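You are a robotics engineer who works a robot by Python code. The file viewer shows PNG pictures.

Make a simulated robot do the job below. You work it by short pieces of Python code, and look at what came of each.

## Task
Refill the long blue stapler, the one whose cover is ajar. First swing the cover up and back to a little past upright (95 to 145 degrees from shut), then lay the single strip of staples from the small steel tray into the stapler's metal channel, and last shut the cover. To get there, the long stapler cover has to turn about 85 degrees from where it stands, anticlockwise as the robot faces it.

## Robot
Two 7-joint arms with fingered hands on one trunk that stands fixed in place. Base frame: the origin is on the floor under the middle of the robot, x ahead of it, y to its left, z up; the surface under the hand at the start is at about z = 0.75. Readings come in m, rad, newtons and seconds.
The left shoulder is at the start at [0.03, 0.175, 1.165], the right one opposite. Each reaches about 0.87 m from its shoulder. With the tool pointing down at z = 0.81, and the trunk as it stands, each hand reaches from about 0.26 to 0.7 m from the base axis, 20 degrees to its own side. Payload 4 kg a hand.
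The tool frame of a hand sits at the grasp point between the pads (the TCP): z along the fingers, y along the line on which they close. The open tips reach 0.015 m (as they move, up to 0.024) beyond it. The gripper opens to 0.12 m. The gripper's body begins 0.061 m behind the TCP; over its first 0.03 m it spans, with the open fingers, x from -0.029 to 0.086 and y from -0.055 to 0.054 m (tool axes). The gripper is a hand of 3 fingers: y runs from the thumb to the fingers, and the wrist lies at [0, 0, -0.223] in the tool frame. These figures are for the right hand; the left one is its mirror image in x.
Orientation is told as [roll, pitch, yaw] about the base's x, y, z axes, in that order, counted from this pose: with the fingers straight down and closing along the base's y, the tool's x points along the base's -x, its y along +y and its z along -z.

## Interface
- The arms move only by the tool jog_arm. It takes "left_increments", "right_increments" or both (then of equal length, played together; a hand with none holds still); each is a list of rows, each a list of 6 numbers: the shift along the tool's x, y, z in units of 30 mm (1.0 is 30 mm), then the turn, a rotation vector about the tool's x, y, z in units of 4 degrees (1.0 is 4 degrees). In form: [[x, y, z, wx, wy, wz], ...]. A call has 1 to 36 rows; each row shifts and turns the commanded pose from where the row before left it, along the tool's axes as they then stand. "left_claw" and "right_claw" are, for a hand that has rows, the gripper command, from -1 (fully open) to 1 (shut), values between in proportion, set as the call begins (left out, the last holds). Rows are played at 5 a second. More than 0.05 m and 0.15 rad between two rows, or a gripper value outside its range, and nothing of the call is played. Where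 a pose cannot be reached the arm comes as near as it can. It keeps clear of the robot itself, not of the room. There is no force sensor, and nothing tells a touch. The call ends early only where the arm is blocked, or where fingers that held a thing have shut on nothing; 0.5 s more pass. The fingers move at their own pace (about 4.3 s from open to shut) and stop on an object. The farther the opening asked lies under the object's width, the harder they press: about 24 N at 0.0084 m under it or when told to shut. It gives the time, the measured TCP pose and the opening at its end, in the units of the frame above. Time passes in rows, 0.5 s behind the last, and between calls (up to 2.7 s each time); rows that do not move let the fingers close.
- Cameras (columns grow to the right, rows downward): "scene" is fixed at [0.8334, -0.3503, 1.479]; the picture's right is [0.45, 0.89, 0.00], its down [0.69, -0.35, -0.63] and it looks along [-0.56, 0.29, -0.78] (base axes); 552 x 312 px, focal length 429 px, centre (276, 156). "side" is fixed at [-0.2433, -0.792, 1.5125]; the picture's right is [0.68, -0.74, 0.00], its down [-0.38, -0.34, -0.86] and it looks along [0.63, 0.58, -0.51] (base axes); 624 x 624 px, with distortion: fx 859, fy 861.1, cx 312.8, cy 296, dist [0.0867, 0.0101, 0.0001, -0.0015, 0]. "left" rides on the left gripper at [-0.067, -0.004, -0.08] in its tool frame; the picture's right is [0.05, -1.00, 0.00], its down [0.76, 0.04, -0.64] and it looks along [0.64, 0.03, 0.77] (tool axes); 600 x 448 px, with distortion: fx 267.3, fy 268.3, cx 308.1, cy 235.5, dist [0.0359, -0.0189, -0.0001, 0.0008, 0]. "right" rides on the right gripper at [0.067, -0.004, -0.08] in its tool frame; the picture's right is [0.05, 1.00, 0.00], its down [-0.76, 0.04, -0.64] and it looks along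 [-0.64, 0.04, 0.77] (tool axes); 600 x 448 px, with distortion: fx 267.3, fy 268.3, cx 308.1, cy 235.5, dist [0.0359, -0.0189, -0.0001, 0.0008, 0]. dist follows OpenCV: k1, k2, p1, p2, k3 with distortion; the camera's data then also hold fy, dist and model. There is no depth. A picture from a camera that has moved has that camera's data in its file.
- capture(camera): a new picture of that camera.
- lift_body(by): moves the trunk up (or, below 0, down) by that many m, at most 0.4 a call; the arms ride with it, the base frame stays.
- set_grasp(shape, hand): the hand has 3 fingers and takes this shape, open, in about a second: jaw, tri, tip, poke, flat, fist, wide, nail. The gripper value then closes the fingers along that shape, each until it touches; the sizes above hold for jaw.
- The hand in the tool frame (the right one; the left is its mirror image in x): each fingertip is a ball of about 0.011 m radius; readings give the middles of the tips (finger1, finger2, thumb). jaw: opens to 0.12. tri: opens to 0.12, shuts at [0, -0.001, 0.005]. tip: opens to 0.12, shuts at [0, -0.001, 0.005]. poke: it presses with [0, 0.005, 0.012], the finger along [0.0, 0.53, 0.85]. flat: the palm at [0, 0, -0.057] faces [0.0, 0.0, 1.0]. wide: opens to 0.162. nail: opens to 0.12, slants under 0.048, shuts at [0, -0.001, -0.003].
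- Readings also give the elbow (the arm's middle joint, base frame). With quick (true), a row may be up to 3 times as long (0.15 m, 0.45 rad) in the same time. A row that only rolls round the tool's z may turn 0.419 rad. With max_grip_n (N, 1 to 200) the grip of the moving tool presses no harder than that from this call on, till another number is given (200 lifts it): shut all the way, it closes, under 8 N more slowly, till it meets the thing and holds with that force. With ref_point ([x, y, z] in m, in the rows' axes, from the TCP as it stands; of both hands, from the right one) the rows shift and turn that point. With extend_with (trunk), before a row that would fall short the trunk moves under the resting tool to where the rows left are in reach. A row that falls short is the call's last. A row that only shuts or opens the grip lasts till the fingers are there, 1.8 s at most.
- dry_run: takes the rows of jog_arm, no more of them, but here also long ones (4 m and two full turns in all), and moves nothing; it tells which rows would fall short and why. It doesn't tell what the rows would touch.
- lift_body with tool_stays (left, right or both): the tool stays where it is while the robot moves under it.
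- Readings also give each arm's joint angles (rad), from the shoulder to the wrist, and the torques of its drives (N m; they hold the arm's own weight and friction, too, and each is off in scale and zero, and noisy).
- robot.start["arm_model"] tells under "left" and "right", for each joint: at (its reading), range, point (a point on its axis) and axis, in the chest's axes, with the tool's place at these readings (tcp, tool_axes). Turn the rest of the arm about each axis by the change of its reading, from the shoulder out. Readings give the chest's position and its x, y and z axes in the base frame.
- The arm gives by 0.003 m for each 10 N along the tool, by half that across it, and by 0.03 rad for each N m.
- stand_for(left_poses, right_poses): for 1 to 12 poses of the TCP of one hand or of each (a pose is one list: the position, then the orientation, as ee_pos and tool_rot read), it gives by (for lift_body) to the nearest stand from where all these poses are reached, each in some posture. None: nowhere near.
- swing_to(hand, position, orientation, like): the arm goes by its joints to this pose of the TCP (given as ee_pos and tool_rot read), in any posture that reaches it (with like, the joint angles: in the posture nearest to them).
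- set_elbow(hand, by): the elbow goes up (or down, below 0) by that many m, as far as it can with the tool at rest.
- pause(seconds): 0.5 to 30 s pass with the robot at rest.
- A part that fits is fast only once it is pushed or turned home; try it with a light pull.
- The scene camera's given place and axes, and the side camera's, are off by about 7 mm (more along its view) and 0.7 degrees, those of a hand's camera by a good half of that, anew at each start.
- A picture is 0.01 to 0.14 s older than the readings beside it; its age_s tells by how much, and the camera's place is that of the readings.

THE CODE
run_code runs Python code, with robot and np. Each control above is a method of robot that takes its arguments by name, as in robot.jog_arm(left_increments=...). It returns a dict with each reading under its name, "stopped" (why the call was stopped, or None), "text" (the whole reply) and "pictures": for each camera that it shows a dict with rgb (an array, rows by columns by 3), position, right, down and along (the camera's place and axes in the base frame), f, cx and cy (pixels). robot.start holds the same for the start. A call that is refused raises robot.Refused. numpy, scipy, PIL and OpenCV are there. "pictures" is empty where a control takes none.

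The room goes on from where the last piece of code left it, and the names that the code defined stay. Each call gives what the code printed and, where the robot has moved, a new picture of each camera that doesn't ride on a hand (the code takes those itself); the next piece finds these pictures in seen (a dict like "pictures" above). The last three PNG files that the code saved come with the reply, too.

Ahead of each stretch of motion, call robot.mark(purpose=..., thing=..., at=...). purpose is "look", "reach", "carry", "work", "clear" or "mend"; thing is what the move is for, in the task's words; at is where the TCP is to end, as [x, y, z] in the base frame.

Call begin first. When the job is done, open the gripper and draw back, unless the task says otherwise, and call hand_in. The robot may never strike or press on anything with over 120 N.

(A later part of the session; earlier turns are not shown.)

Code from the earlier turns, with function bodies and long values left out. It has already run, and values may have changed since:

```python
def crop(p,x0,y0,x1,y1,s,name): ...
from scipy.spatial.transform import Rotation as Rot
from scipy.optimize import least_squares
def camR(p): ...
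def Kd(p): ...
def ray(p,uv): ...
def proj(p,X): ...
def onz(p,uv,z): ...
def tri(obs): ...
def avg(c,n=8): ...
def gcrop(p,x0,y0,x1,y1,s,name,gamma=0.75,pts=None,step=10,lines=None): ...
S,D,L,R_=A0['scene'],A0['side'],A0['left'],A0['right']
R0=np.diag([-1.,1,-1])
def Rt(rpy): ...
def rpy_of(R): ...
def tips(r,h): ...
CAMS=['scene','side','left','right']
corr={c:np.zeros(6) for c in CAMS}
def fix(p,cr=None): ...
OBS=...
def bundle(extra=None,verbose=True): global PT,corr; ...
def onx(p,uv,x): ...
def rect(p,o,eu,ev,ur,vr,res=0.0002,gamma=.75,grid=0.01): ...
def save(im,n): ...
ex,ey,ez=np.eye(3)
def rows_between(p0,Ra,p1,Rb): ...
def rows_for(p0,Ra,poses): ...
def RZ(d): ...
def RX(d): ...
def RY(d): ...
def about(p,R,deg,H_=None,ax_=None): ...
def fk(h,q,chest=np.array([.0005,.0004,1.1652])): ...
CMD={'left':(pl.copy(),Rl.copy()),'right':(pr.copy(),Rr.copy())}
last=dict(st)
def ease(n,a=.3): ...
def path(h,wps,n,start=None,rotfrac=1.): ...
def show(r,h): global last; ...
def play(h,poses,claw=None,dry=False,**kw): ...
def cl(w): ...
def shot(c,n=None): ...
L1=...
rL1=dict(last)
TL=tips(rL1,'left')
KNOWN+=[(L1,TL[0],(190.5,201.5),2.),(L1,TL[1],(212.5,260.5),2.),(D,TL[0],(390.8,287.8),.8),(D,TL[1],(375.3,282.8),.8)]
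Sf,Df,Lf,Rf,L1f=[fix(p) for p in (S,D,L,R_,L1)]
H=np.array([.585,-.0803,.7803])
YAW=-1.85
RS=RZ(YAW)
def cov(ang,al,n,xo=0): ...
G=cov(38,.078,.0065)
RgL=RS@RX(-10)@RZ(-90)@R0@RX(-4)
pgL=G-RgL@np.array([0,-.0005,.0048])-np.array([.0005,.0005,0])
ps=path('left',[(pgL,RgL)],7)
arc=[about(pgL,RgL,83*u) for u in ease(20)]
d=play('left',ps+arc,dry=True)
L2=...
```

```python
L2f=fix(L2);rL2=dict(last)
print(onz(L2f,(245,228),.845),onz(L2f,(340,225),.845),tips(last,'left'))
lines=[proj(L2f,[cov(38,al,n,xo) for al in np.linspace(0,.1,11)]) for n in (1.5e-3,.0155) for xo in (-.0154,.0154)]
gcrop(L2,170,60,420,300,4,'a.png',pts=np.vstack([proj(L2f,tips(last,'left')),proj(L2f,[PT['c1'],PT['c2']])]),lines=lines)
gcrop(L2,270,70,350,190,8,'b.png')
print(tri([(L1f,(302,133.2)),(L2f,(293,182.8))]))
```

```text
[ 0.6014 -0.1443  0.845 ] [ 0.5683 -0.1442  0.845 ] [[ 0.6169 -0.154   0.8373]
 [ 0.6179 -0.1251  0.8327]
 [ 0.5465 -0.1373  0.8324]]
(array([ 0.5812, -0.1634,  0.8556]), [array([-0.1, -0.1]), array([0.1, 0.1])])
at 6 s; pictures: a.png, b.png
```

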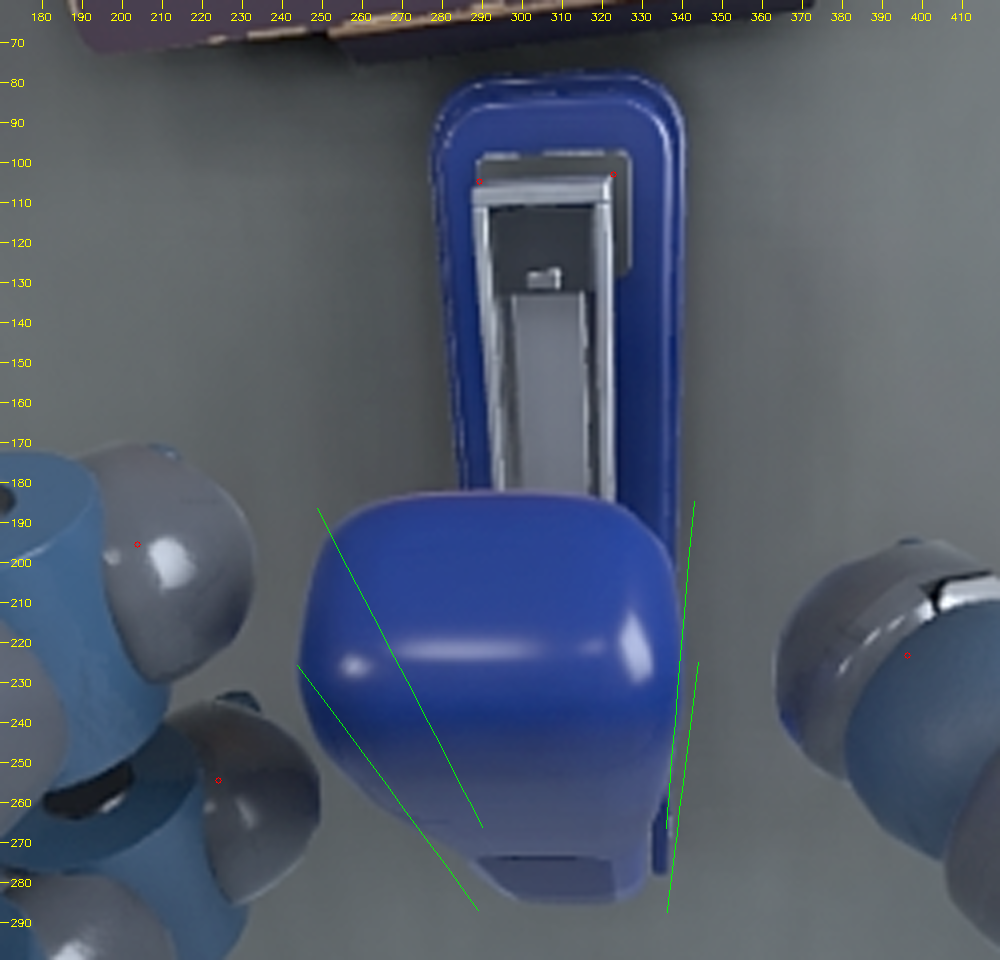

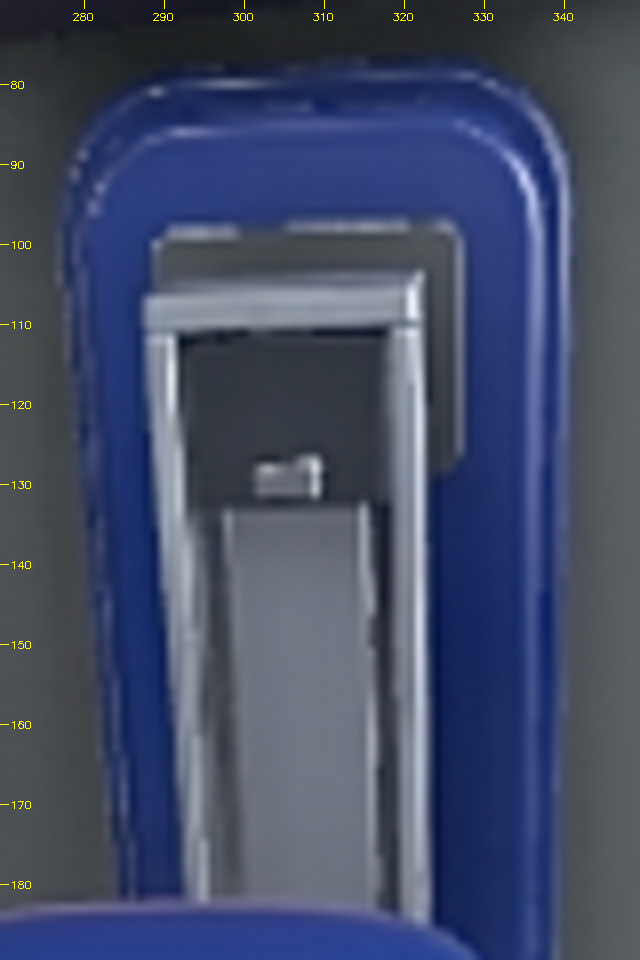

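```python
pgL=pgL+np.array([.0017,.0005,.0005])
robot.mark(purpose='reach',thing='cover of the long blue stapler',at=pgL.tolist())
r=play('left',[(pgL,RgL)]*3,claw=1,max_grip_n=8)
L3=shot('left');D3=shot('side'); gcrop(L3,150,40,450,320,3,'a.png',step=50);gcrop(D3,300,280,420,400,7,'b.png')
```

```text
rows 3 max step 0.0018411952639522148 2.1281639859923508e-16
t 7.5 stopped None left [ 0.5843 -0.137   0.839 ] [0.067, -0.171, -1.606] err mm [-0.2 -0.1  0.3] deg [ 0.21  0.15 -0.19] w 0.0229 tips [[-0.015, 0.0232, 0.006], [0.0146, 0.0226, 0.0057], [0.0003, -0.026, 0.004]] q [-0.291, 1.501, 0.232, 0.841, -0.557, 0.876, 0.646] tau [-5.95, -19.09, 3.59, -4.78, 0.05, -0.06, 0.15] chest [0.0005, 0.0003, 1.1652]
at 7 s; pictures: scene, side, a.png, b.png
```

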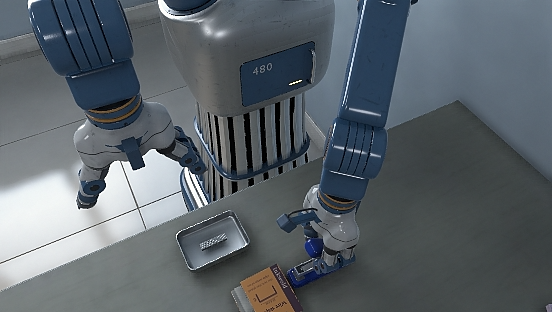

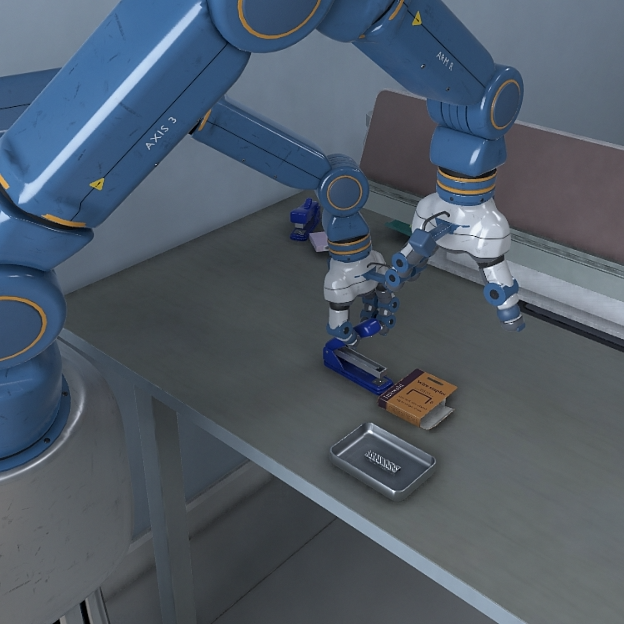

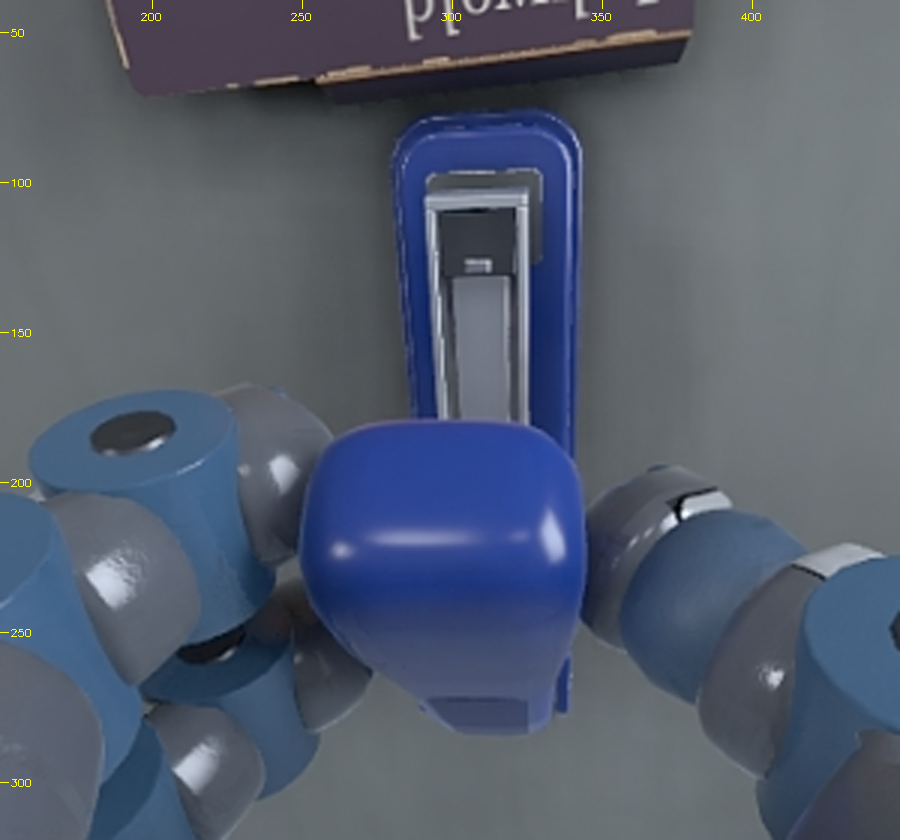

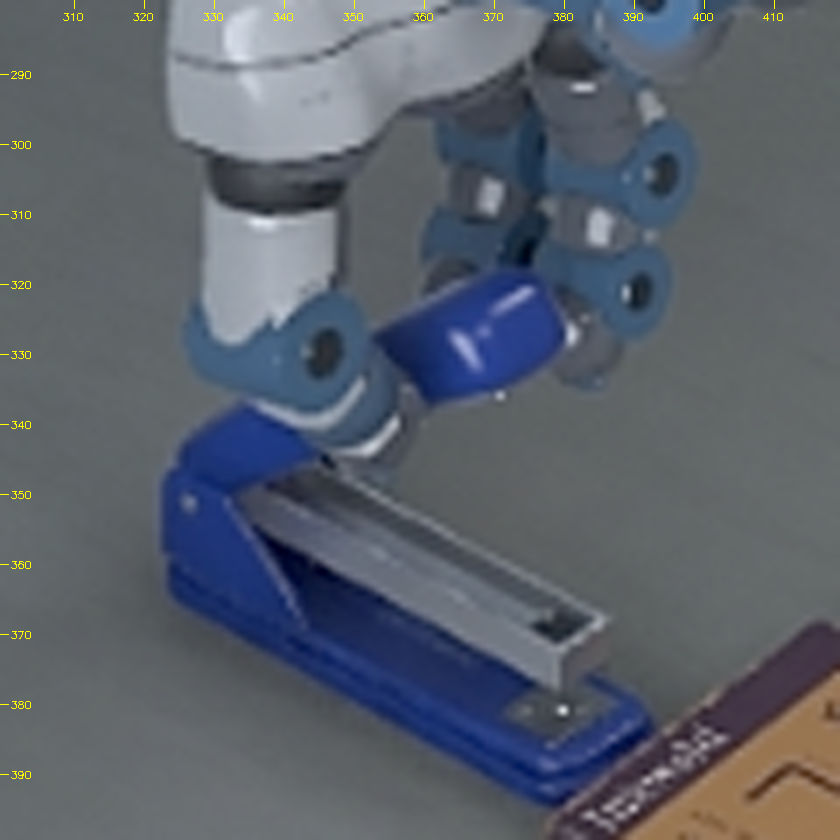

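```python
pend,Rend=about(pgL,RgL,83)
robot.mark(purpose='work',thing='cover of the long blue stapler',at=pend.tolist())
r=play('left',[about(pgL,RgL,30*u) for u in ease(9)])
L4=shot('left');D4=shot('side'); gcrop(L4,150,40,450,340,3,'a.png',step=50);gcrop(D4,280,270,420,410,7,'b.png',pts=[(326.7,351.2),(379.5,372.5),(386.5,367.7)])
```

```text
rows 9 max step 0.006720549497217043 0.08267349088394195
t 9.6 stopped None left [ 0.5848 -0.1002  0.8599] [0.07, -0.696, -1.605] err mm [-0.9 -0.1  0.7] deg [ 0.12 -0.01 -0.1 ] w 0.0242 tips [[-0.0148, 0.0214, 0.0045], [0.0147, 0.023, 0.0053], [0.0001, -0.0246, 0.0024]] q [0.18, 1.421, 0.611, 1.155, -0.443, 0.621, 0.267] tau [-6.08, -17.34, 7.56, -2.9, 0.52, -0.3, 0.12] chest [0.0002, 0.0003, 1.164]
at 10 s; pictures: scene, side, a.png, b.png
```

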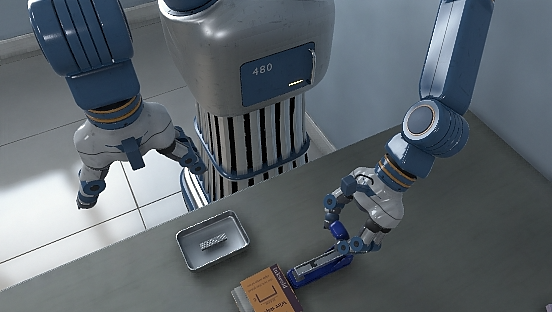

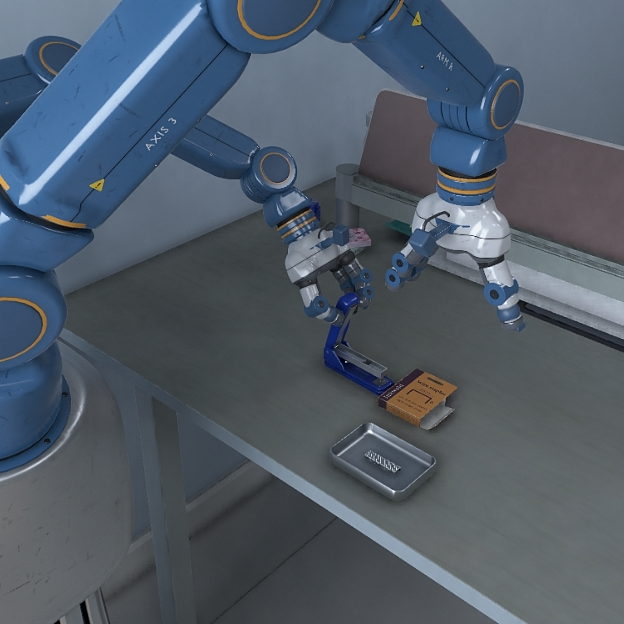

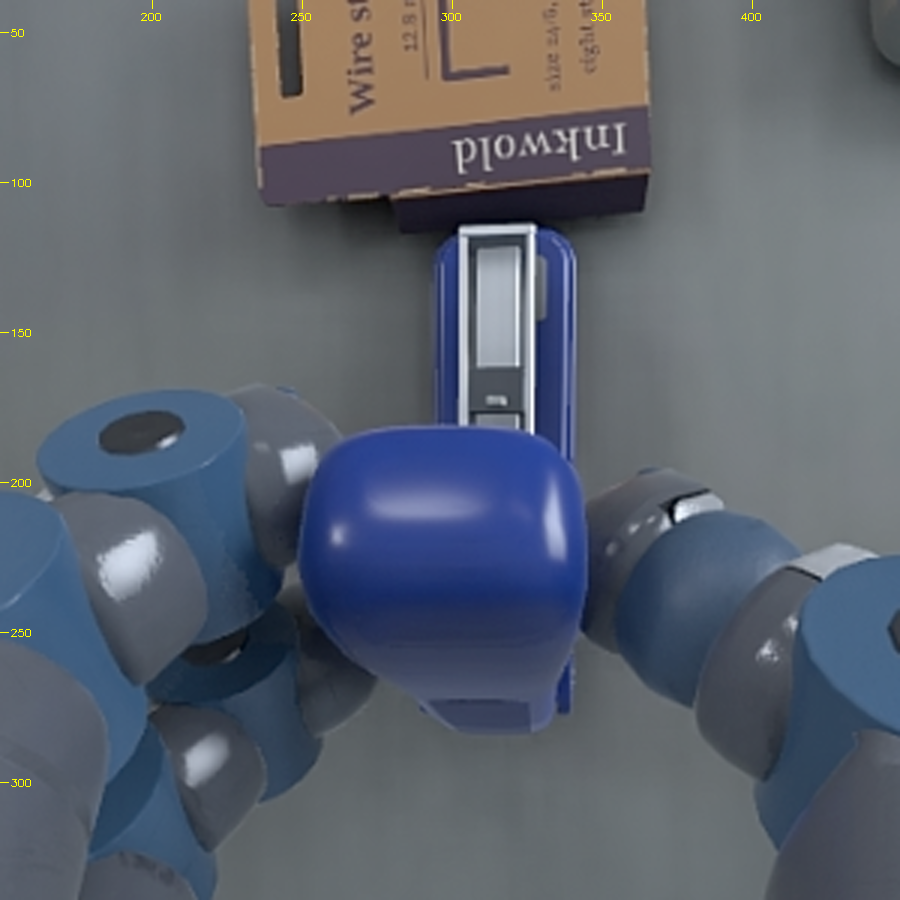

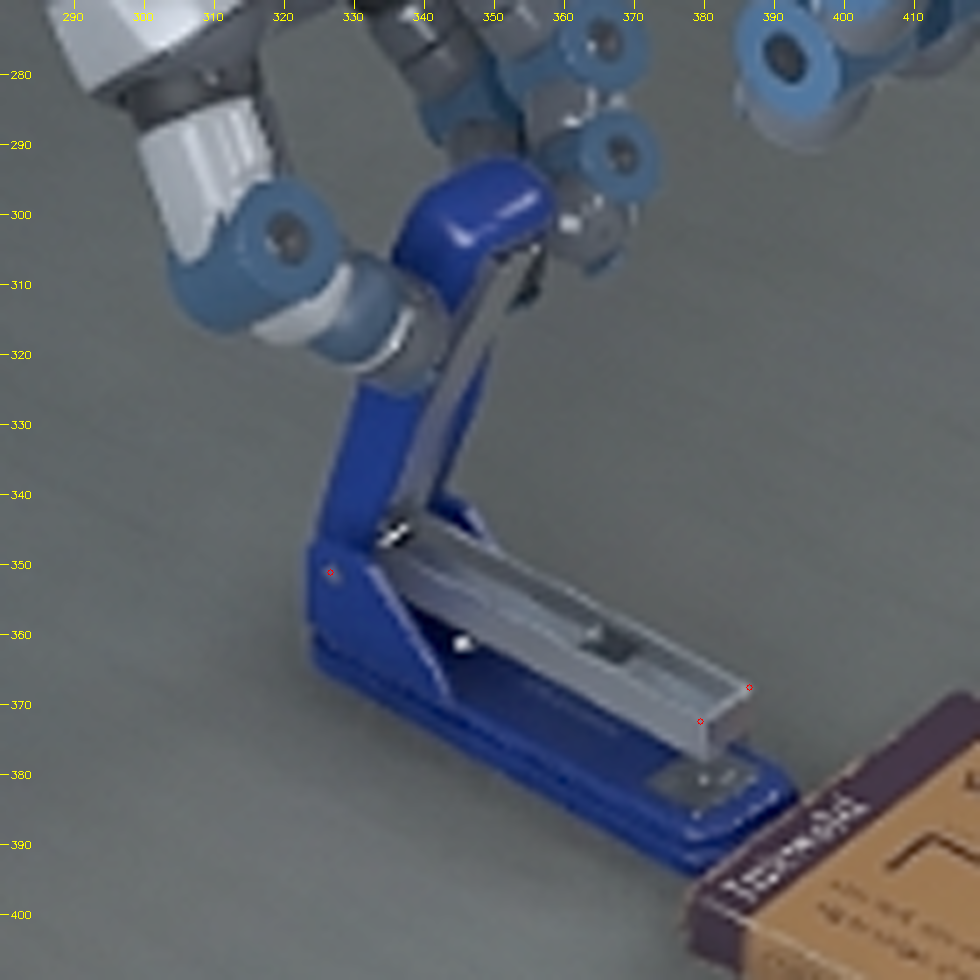

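```python
ps=[about(pgL,RgL,30+54*u) for u in ease(14)]
d=play('left',ps,dry=True)
if 'every row' in d['text']:
    robot.mark(purpose='work',thing='cover of the long blue stapler',at=ps[-1][0].tolist())
    r=play('left',ps); print(r['left_elbow'])
    L5=shot('left');D5=shot('side');S5=shot('scene'); gcrop(L5,150,100,450,400,3,'a.png',step=50);gcrop(D5,260,270,420,410,6,'b.png',pts=[(326.7,351.2),(379.5,372.5),(386.5,367.7)])
    gcrop(S5,270,170,440,300,6,'c.png')
```

```text
rows 14 max step 0.007809412191210281 0.09607783358065888
every row is in reach
left fingertips at the last pose, as now bent (base frame): [[0.61, -0.031, 0.858], [0.611, -0.033, 0.828], [0.563, -0.032, 0.843]]
rows 14 max step 0.007809412191210281 0.09607783358065888
t 12.9 stopped None left [ 0.5862 -0.0282  0.843 ] [-3.08, -1.499, 1.548] err mm [-1.8  0.   0.3] deg [-0.11 -0.03  0.07] w 0.0244 tips [[-0.0148, 0.0214, 0.0045], [0.0147, 0.023, 0.0053], [0.0001, -0.0246, 0.0024]] q [0.344, 2.042, 1.187, 0.206, -0.005, 1.496, -0.548] tau [-6.13, -16.18, 3.41, 0.8, 1.18, 0.72, 0.13] chest [0.0009, 0.0001, 1.1666]
[0.3166, 0.18, 0.9897]
at 13 s; pictures: scene, side, a.png, b.png, c.png
```

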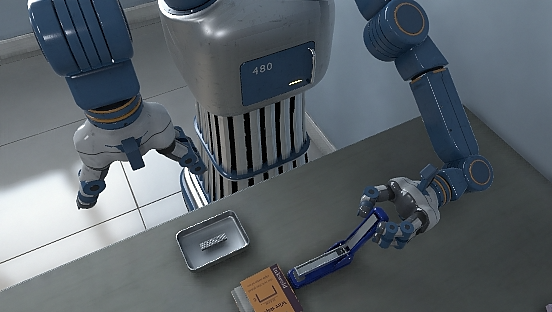

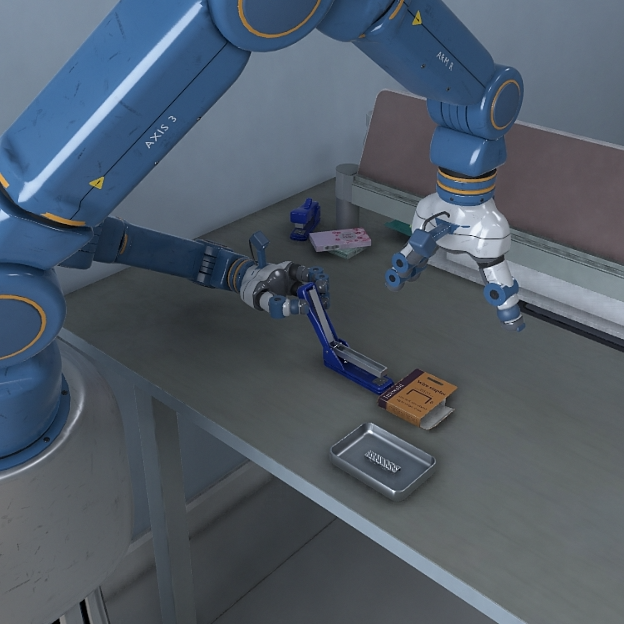

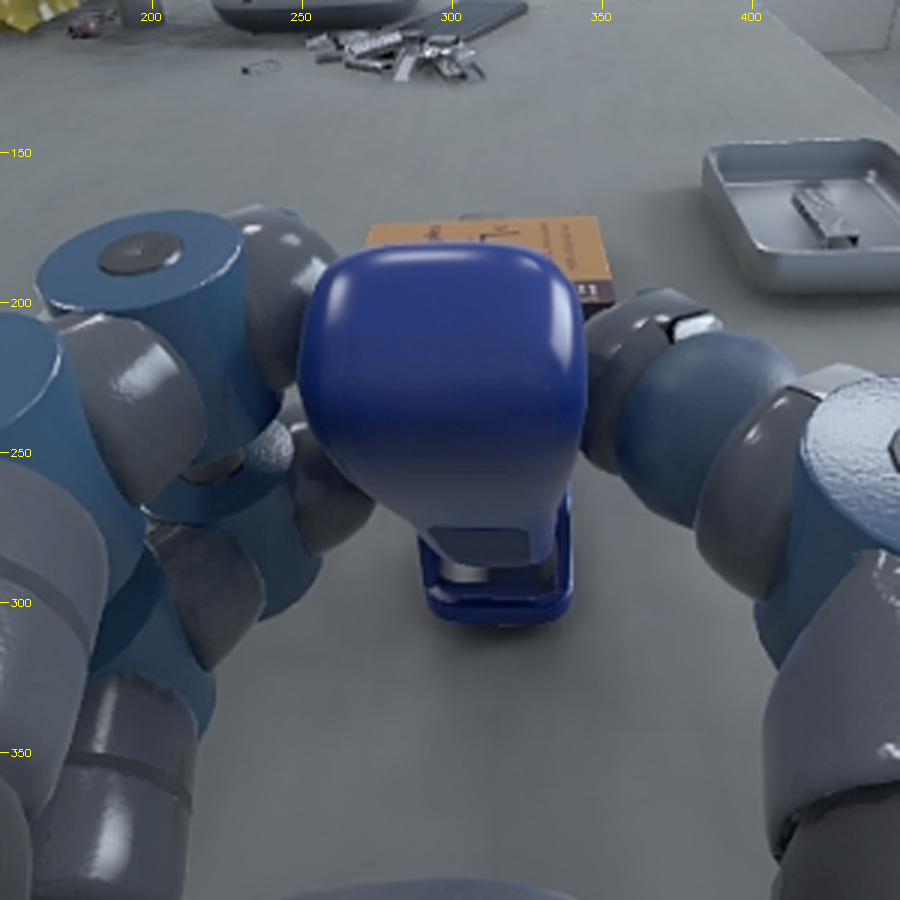

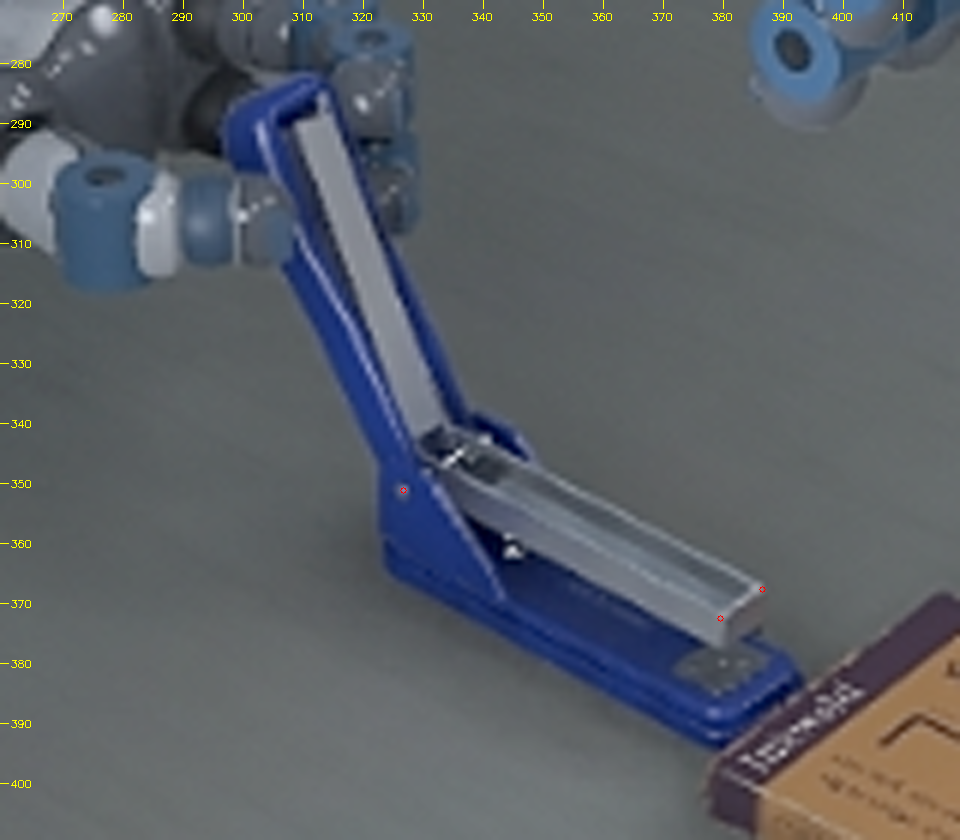

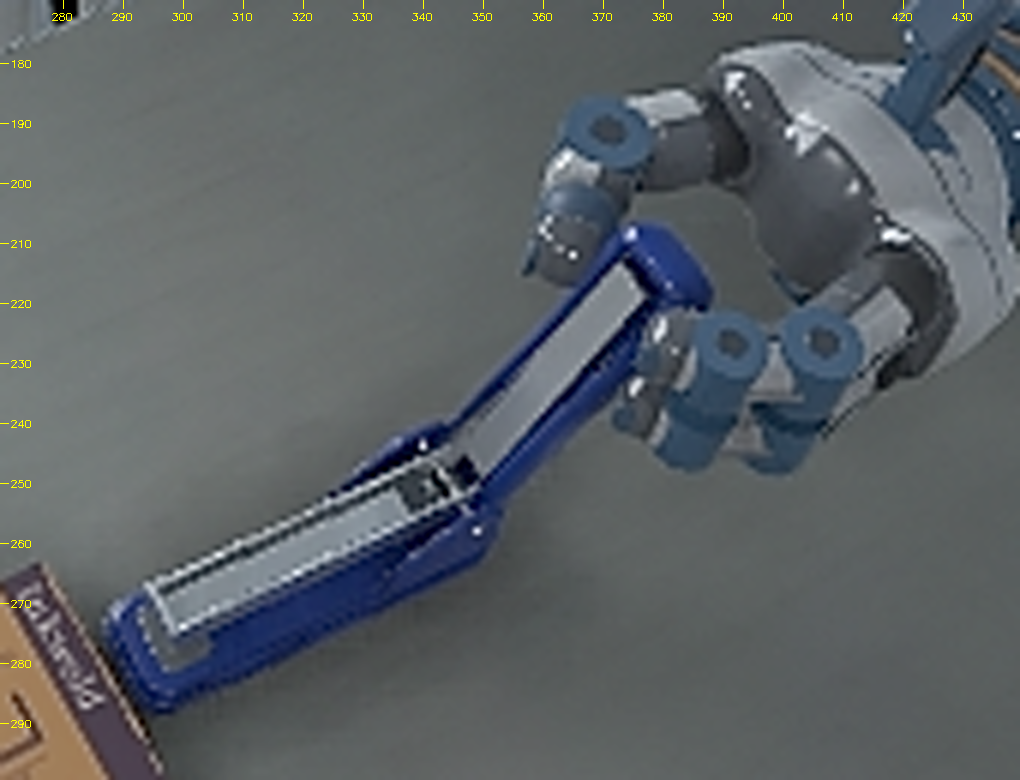

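```python
def RL(t,lean=4): return RS@RX(-t)@RZ(-90)@R0@RX(-lean)
Rw=RL(72)
F1=np.array([-.015,.033,.005]);F2=np.array([.015,.033,.005])
pw=cov(122,.085,.017+.011+.022)-Rw@F1
print(pw)
p0,Rc=CMD['left']
ps=path('left',[(p0+np.array([-.003,.034,.002]),RL(80)),(pw,Rw)],8)
d=play('left',ps,dry=True)
robot.mark(purpose='clear',thing='cover of the long blue stapler',at=pw.tolist())
r=play('left',[CMD['left']],claw=cl(.044))
D6=shot('side');L6=shot('left')
diff=np.abs(D6['rgb'][315:395,305:395].astype(int)-D5['rgb'][315:395,305:395]).mean();print('diff',diff)
if 'every row' in d['text'] and diff<4:
    r=play('left',ps)
    D6=shot('side');L6=shot('left')
S6=shot('scene')
gcrop(L6,0,0,600,448,2,'a.png',step=50);gcrop(D6,240,260,420,410,5,'b.png',pts=[(326.7,351.2),(379.5,372.5),(386.5,367.7)])
```

```text
[0.5548 0.0154 0.8125]
rows 8 max step 0.018620368819008415 0.08154464670700338
every row is in reach
left fingertips at the last pose, as now bent (base frame): [[0.576, 0.007, 0.826], [0.578, 0.016, 0.797], [0.529, 0.012, 0.811]]
rows 1 max step 0.0 0.0
t 14.2 stopped None left [ 0.5865 -0.0287  0.8434] [-3.087, -1.5, 1.554] err mm [-1.5 -0.5  0.7] deg [-0.06 -0.06  0.02] w 0.0422 tips [[-0.0148, 0.0327, 0.0051], [0.0153, 0.0325, 0.0051], [-0.001, -0.0339, 0.0037]] q [0.344, 2.04, 1.189, 0.208, -0.005, 1.494, -0.548] tau [-5.87, -15.34, 3.06, 0.67, 1.02, 0.72, 0.19] chest [0.0009, -0.0002, 1.1666]
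diff 2.3986574074074074
rows 8 max step 0.018620368819008415 0.08154464670700338
t 16.1 stopped None left [0.5563 0.0137 0.8125] [0.083, -1.261, -1.617] err mm [ 1.5 -1.7  0. ] deg [-0.26 -0.22 -0.08] w 0.0425 tips [[-0.0148, 0.0327, 0.0051], [0.0154, 0.0331, 0.0052], [-0.001, -0.0339, 0.0037]] q [0.73, 1.766, 1.002, 1.028, -0.318, 0.96, -0.361] tau [-5.07, -13.85, 6.94, 0.84, 0.89, 0.46, 0.09] chest [0.0006, -0.0003, 1.1651]
at 16 s; pictures: scene, side, a.png, b.png
```

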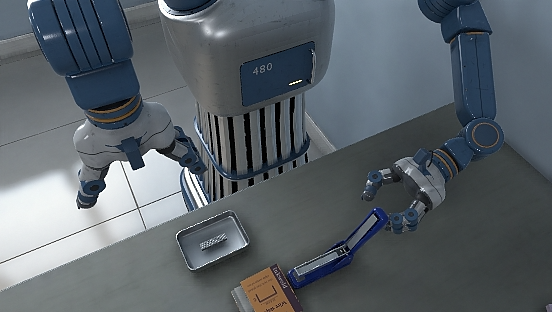

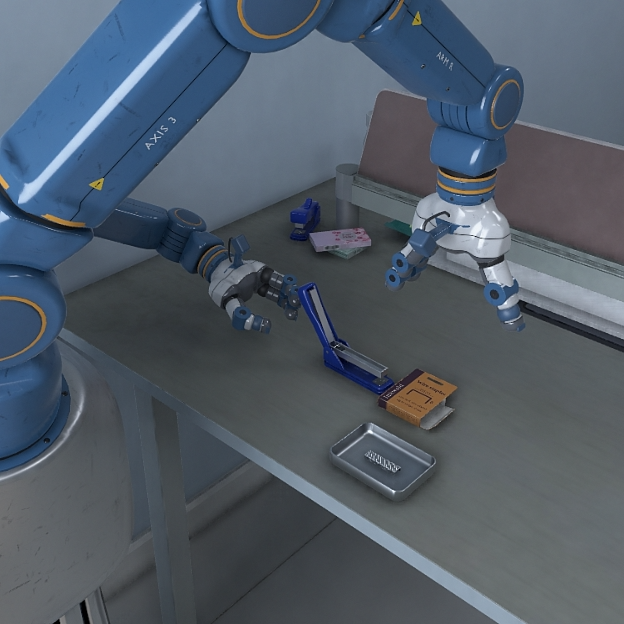

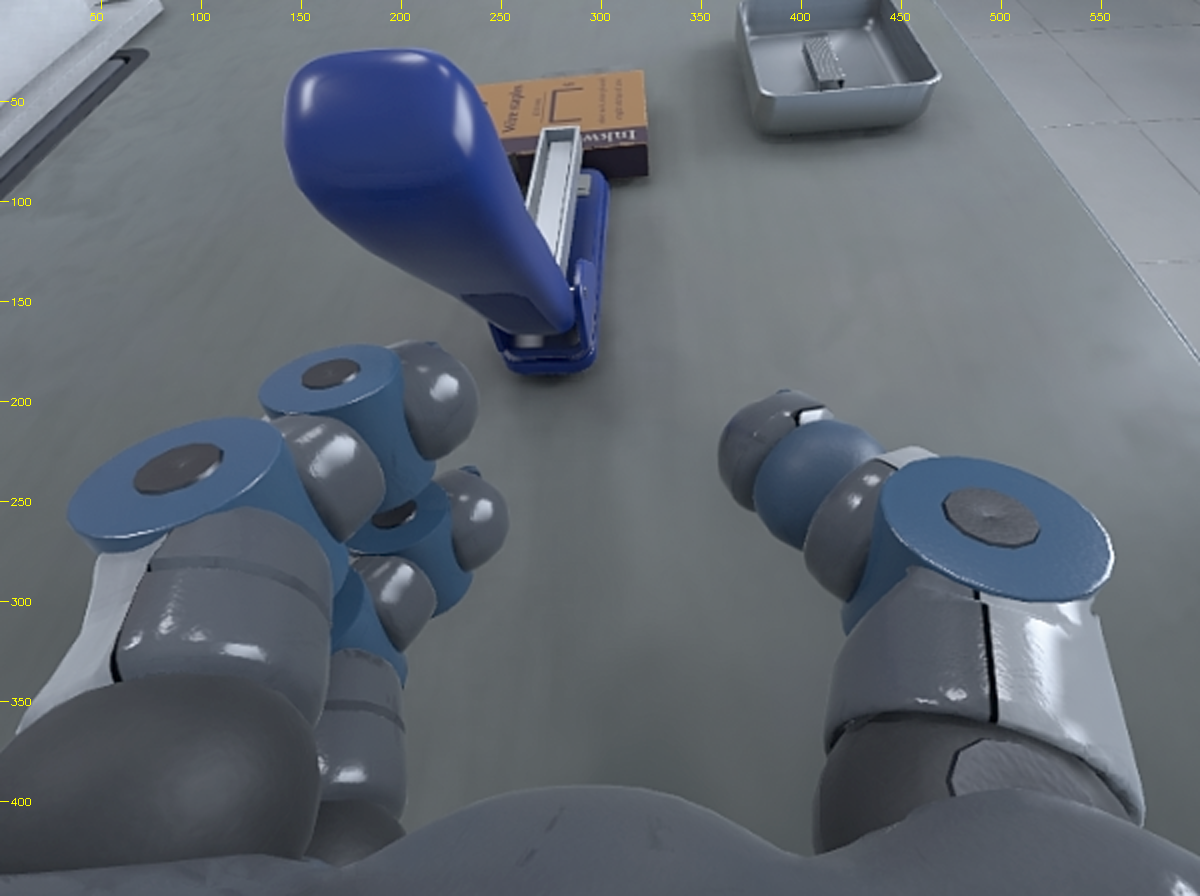

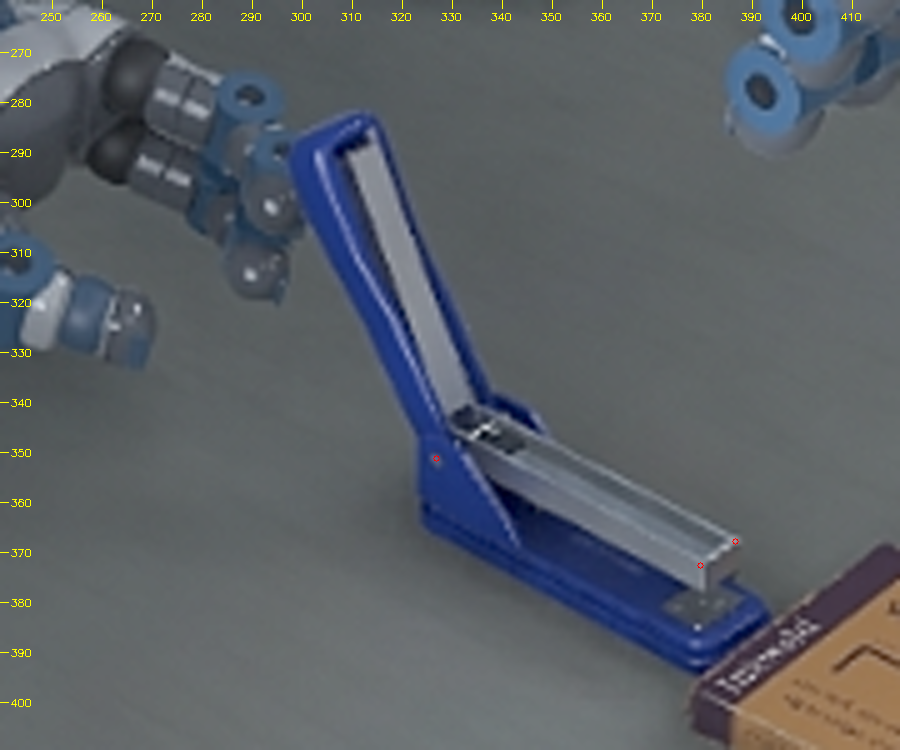

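```python
L6=shot('left',20);rL6=dict(last)
a=gcrop(L6,360,0,480,75,9,None,pts=proj(fix(L6),[PT[k] for k in ('s1','s2','s3','s4')]))
b=gcrop(L5,375,135,495,205,9,None,pts=proj(fix(L5),[PT[k] for k in ('s1','s2','s3','s4')]))
save(np.vstack([a,b]),'a.png')
gcrop(L6,230,25,335,145,9,'b.png',pts=proj(fix(L6),[PT[k] for k in PT]))
gcrop(L4,225,0,375,190,6,'c.png',pts=proj(fix(L4),[PT[k] for k in PT]))
```

```text
at 16 s; pictures: a.png, b.png, c.png
```

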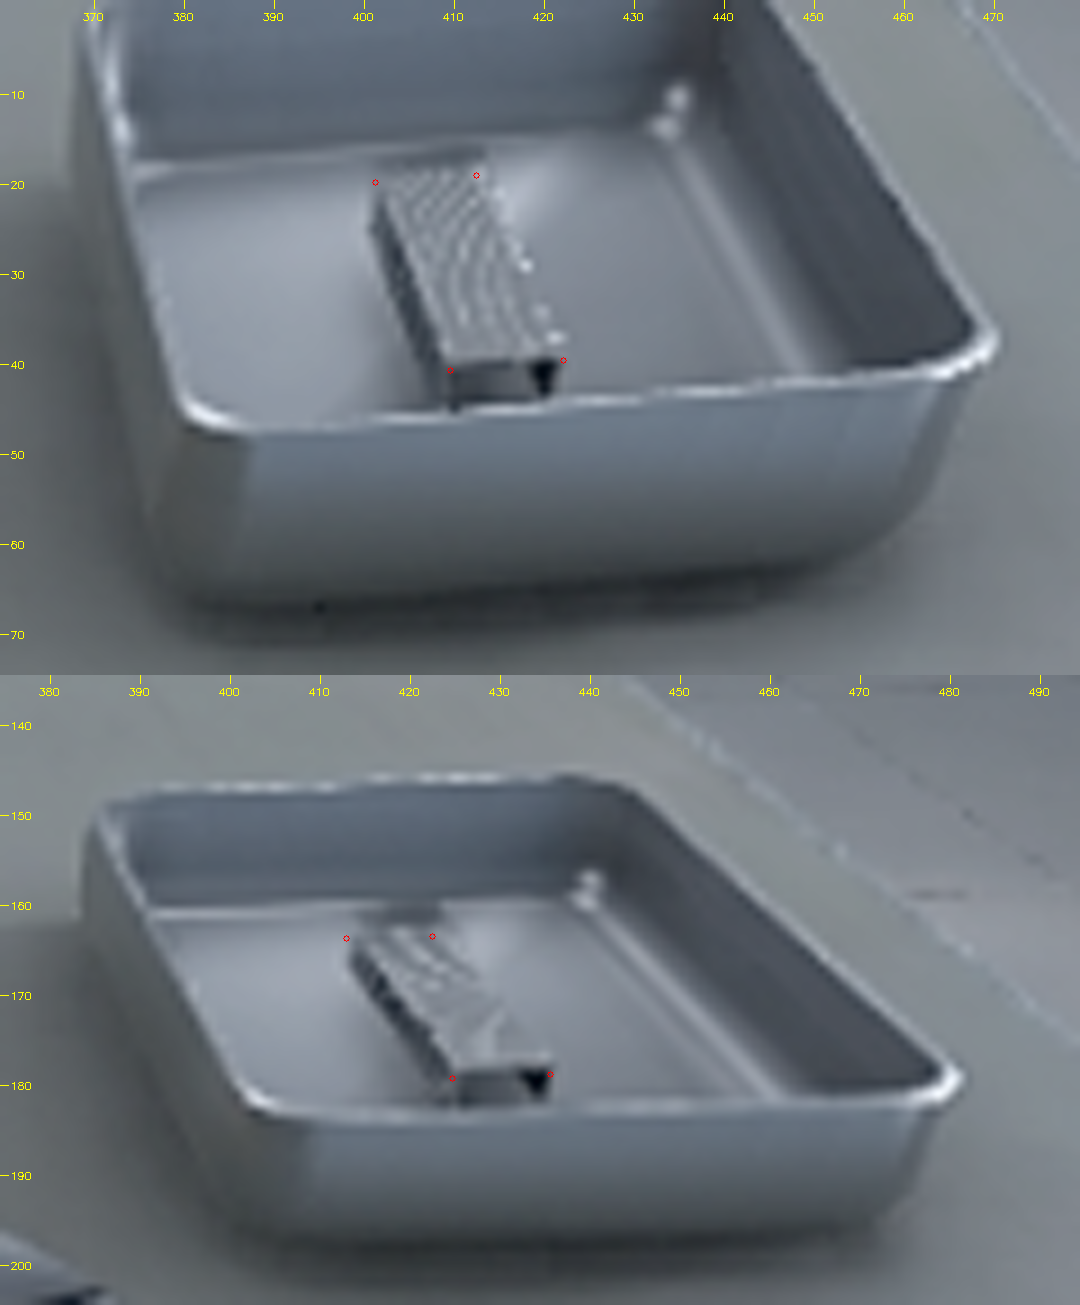

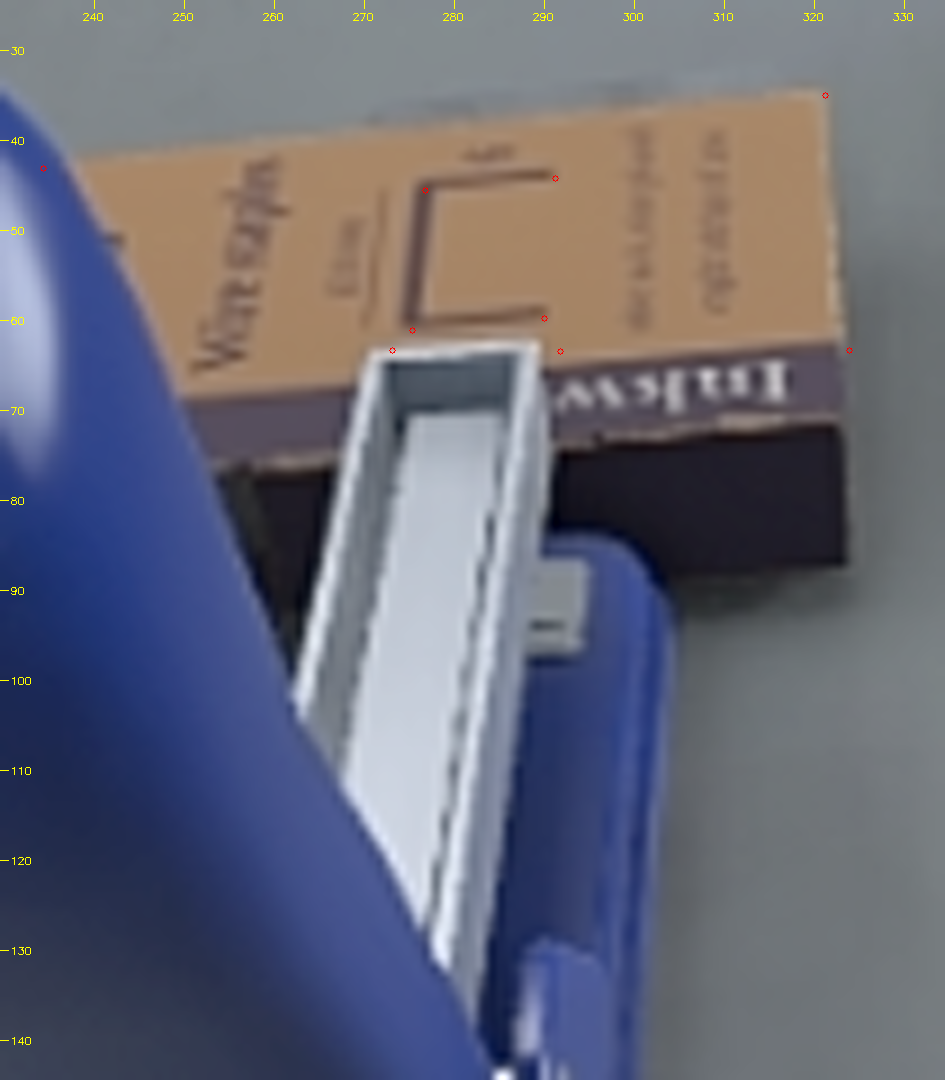

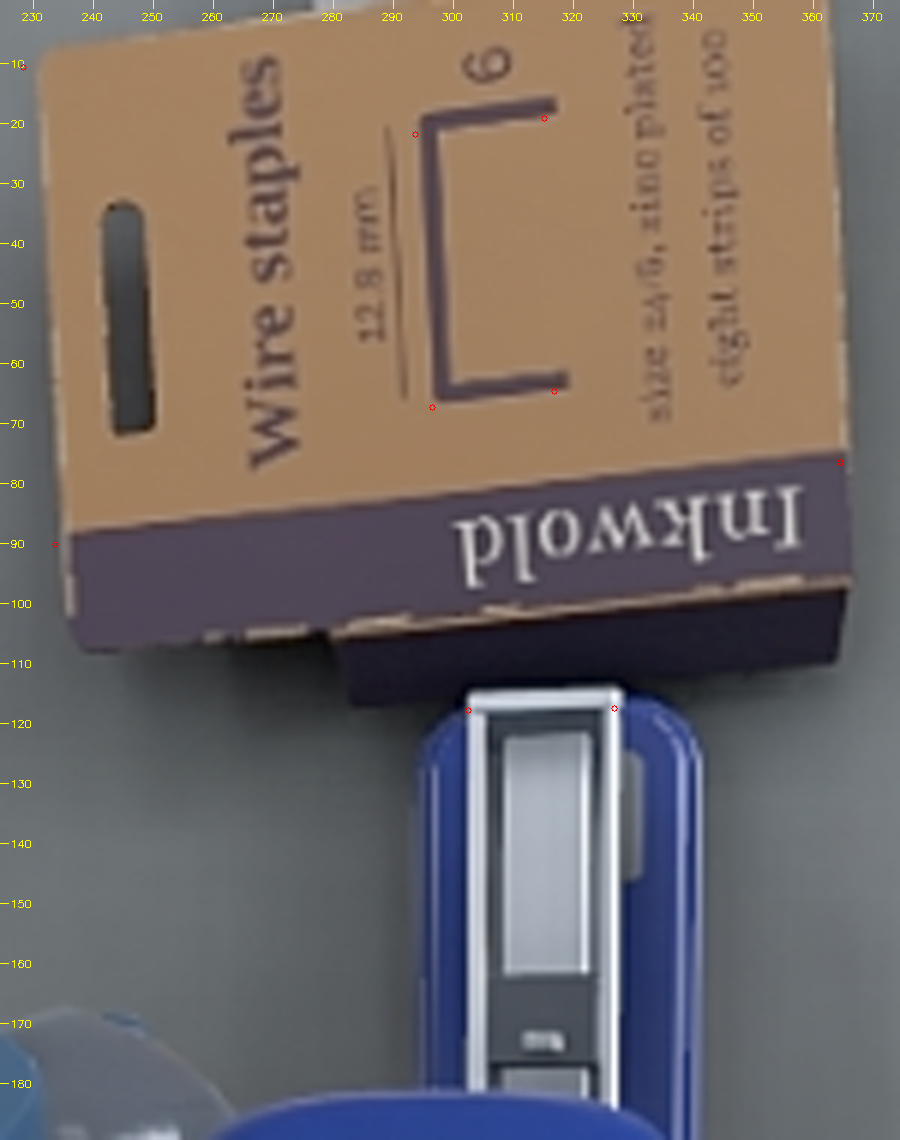

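```python
def fix(p,cr=None,own=None):
    c=(cr or corr)[p['name']]
    R=camR(p); q=dict(p)
    o=p.get('own',np.zeros(6)) if own is None else own
    q['position']=np.array(p['position'])+R.T@(c[:3]+o[:3]+np.cross(o[3:],[0,0,.104]))
    R2=Rot.from_rotvec(c[3:]+o[3:]).as_matrix()@R
    q['right'],q['down'],q['along']=R2
    return q
def proj(p,X):
    c=(np.atleast_2d(np.array(X,float))-p['position'])@camR(p).T
    K,d=Kd(p); x=c[:,0]/c[:,2];y=c[:,1]/c[:,2];r2=x*x+y*y;k=1+d[0]*r2+d[1]*r2**2+d[4]*r2**3
    return np.c_[K[0,0]*(x*k+2*d[2]*x*y+d[3]*(r2+2*x*x))+K[0,2],K[1,1]*(y*k+d[2]*(r2+2*y*y)+2*d[3]*x*y)+K[1,2]]
def bundle(extra=None,verbose=True):
    global corr,PT
    names=list(OBS)
    pics={id(p):p for n in names for p,_ in OBS[n]}; pics.update({id(k[0]):k[0] for k in KNOWN})
    hp=[i for i in pics if pics[i]['name'] in('left','right')]
    X0=np.array([tri([(fix(p),uv) for p,uv in OBS[n]])[0] for n in names])
    by={i:([j for j,n in enumerate(names) for p,uv in OBS[n] if id(p)==i],np.array([uv for n in names for p,uv in OBS[n] if id(p)==i])) for i in pics}
    o=24+6*len(hp)
    def res(x):
        cr={c:x[6*i:6*i+6] for i,c in enumerate(CAMS)}
        own={i:x[24+6*k:30+6*k] for k,i in enumerate(hp)}
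        X=x[o:].reshape(-1,3); r=[]
        F={i:fix(p,cr,own.get(i,np.zeros(6))) for i,p in pics.items()}
        for c in CAMS:
            k=1 if c in('scene','side') else .55
            r+=list(cr[c][:3]/(k*np.array([.004,.004,.007])))+list(cr[c][3:]/(k*.008))
        for i in hp: r+=list(own[i][:3]/.0005)+list(own[i][3:]/.002)
        for i,(js,uv) in by.items():
            if js: r+=list(((proj(F[i],X[js])-uv)/pics[i].get('sig',.5)).ravel())
        for p,Xi,uv,s in KNOWN: r+=list((proj(fix(p,cr,np.zeros(6)) if id(p) in own else F[id(p)],Xi)[0]-uv)/s)
        d=dict(zip(names,X))
        zb=[d[n][2] for n in names if n[0] in 'BI']; r+=list((zb-np.mean(zb))/.0003)
        zb=[d[n][2] for n in ['s1','s2','s3','s4']]; r+=list((zb-np.mean(zb))/.0003)
        if extra: r+=list(extra(d))
        return np.array(r)
    s=least_squares(res,np.r_[np.concatenate([corr[c] for c in CAMS]+[pics[i].get('own',np.zeros(6)) for i in hp]),X0.ravel()],loss='soft_l1',f_scale=1.5,x_scale=.005)
    corr={c:s.x[6*i:6*i+6] for i,c in enumerate(CAMS)}
    for k,i in enumerate(hp): pics[i]['own']=s.x[24+6*k:30+6*k]
    PT=dict(zip(names,s.x[o:].reshape(-1,3)))
    sd=np.sqrt(np.diag(np.linalg.inv(s.jac.T@s.jac)))[o:].reshape(-1,3)
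    if verbose:
        for c in CAMS: print(c,np.round(corr[c],4))
        for n,e in zip(names,sd): print(n,np.round(PT[n],4),np.round(e*1000,1),[tuple(np.round(proj(fix(p),PT[n])[0]-uv,1).tolist()) for p,uv in OBS[n]])
        print([tuple(np.round(proj(fix(p,own=np.zeros(6)),X)[0]-uv,1).tolist()) for p,X,uv,s in KNOWN])
for n,uv in dict(s1=(421.7,39),s2=(409.5,40),s3=(413.2,18),s4=(401.8,19),B1=(323.4,62.3),B2=(321,34.3),I1=(275.1,60.5),I2=(276.8,45),I3=(290,59),I4=(291,43.5)).items(): OBS[n].append((L6,uv))
for n,uv in dict(s1=(435.5,177.8),s2=(425,178.3),s3=(423.3,162.2),s4=(413.8,162.6)).items(): OBS[n].append((L5,uv))
for n,uv in dict(B1=(365.8,74.5),B4=(235.3,88.5),B3=(230.7,7.5),I1=(298.1,65),I2=(295.9,19.8),I3=(319,62.7),I4=(317.2,16.9)).items(): OBS[n].append((L4,uv))
bundle()
Sf,Df,Lf,Rf,L2f,L5f,L6f=[fix(p) for p in (S,D,L,R_,L2,L5,L6)]
def totool(r,h,X): return Rt(r[h+'_tool_rot']).T@(X-np.array(r[h+'_ee_pos']))
for a,b in [((159,186.5),(395,318.3)),((82.5,235),(397,301.7)),((501,259.5),(342,331.5))]:
    X,e=tri([(L2f,a),(Df,b)]);print(totool(rL2,'left',X),e)
save(np.vstack([np.hstack([rect(p,[0,0,z],ex,ey,(.395,.505),(-.355,-.205),res=.00035) for p in (Sf,Df,Rf,L5f)]) for z in (.769,.773)]),'a.png')
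```

```text
scene [ 0.0021  0.0003 -0.0071  0.0069 -0.0054 -0.0046]
side [ 0.0004  0.0007 -0.0013 -0.0029 -0.0006 -0.0022]
left [-0.0003 -0.0012  0.0017  0.0023 -0.0074 -0.0017]
right [ 0.0012  0.0009 -0.0069  0.0008  0.0003 -0.0066]
B1 [ 0.5459 -0.2113  0.7664] [0.6 0.6 0.7] [(0.0, -0.1), (-0.1, -0.1), (0.1, 0.7), (0.3, -0.3), (0.3, -0.2), (0.1, 0.2), (0.3, 0.1)]
B2 [ 0.5474 -0.2703  0.7663] [0.6 0.7 0.7] [(-0.0, -0.2), (0.9, -0.1), (0.1, 1.1), (-0.2, 0.3), (0.2, -0.0)]
B3 [ 0.6421 -0.267   0.7665] [0.8 0.8 0.7] [(0.5, 0.2), (0.2, -0.4), (-0.1, 0.1)]
B4 [ 0.641  -0.209   0.7664] [0.7 0.6 0.7] [(-0.0, -0.2), (-0.4, 0.2), (0.5, 0.2), (-0.1, -0.0)]
I1 [ 0.594  -0.2219  0.7664] [0.6 0.6 0.7] [(0.2, -0.1), (0.0, 0.2), (-0.3, 0.1), (0.1, -0.2), (-0.0, 0.2)]
I2 [ 0.5946 -0.2539  0.7664] [0.6 0.7 0.7] [(0.1, -0.2), (-0.2, 0.0), (-0.2, -0.1), (0.1, -0.1), (-0.2, -0.0)]
I3 [ 0.579  -0.2224  0.7664] [0.6 0.6 0.7] [(-0.3, 0.2), (-0.1, 0.1), (0.2, -0.0), (0.1, 0.0), (-0.2, -0.0)]
I4 [ 0.5793 -0.2544  0.7664] [0.6 0.7 0.7] [(-0.1, 0.1), (-0.0, -0.1), (0.0, -0.1), (0.2, 0.1), (-0.1, -0.0)]
s1 [ 0.443  -0.2555  0.7608] [0.7 0.7 0.7] [(0.0, 0.3), (0.0, -0.3), (-0.6, 0.2), (-0.4, -0.1), (0.2, -0.1), (0.3, 0.1)]
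s2 [ 0.4557 -0.2552  0.7608] [0.7 0.7 0.7] [(-0.2, 0.1), (-0.1, 0.1), (0.0, 0.1), (-0.1, -0.1), (-0.0, -0.1), (0.1, -0.0)]
s3 [ 0.4429 -0.306   0.7608] [0.7 0.8 0.7] [(0.2, 0.3), (-0.0, -0.4), (0.0, -0.7), (0.2, 0.4), (-0.4, -0.0), (-0.1, 0.1)]
s4 [ 0.4555 -0.3058  0.7608] [0.7 0.8 0.7] [(-0.0, -0.2), (-0.3, 0.4), (0.5, -0.4), (0.4, -0.2), (-0.3, -0.1), (-0.2, 0.0)]
c1 [ 0.5734 -0.1769  0.7842] [0.6 0.6 1. ] [(0.1, -0.0), (-0.0, 0.1), (0.5, 0.0), (-0.3, -0.5)]
c2 [ 0.5893 -0.1773  0.7852] [0.6 0.6 1.1] [(-0.3, 0.0), (-0.0, -0.2), (-0.2, -0.2), (-0.2, 0.4)]
[(0.4, -0.5), (0.6, 0.3), (-0.1, -0.5), (0.5, -0.4), (-0.4, -0.0), (0.2, -0.2), (0.1, 0.3), (0.5, 1.3), (-0.1, -1.0), (-0.4, 0.1), (-1.2, -2.9), (-0.4, 0.0), (-0.2, -0.1)]
[-0.0226  0.0453 -0.0013] [array([0.3, 0.2]), array([ 0., -0.])]
[-0.0217  0.056  -0.0238] [array([ 2.5, -0.1]), array([ 0.2, -0.3])]
[-0.0115 -0.0535 -0.028 ] [array([-0.9, -3.6]), array([-0.5, -0.6])]
at 16 s; pictures: a.png
```

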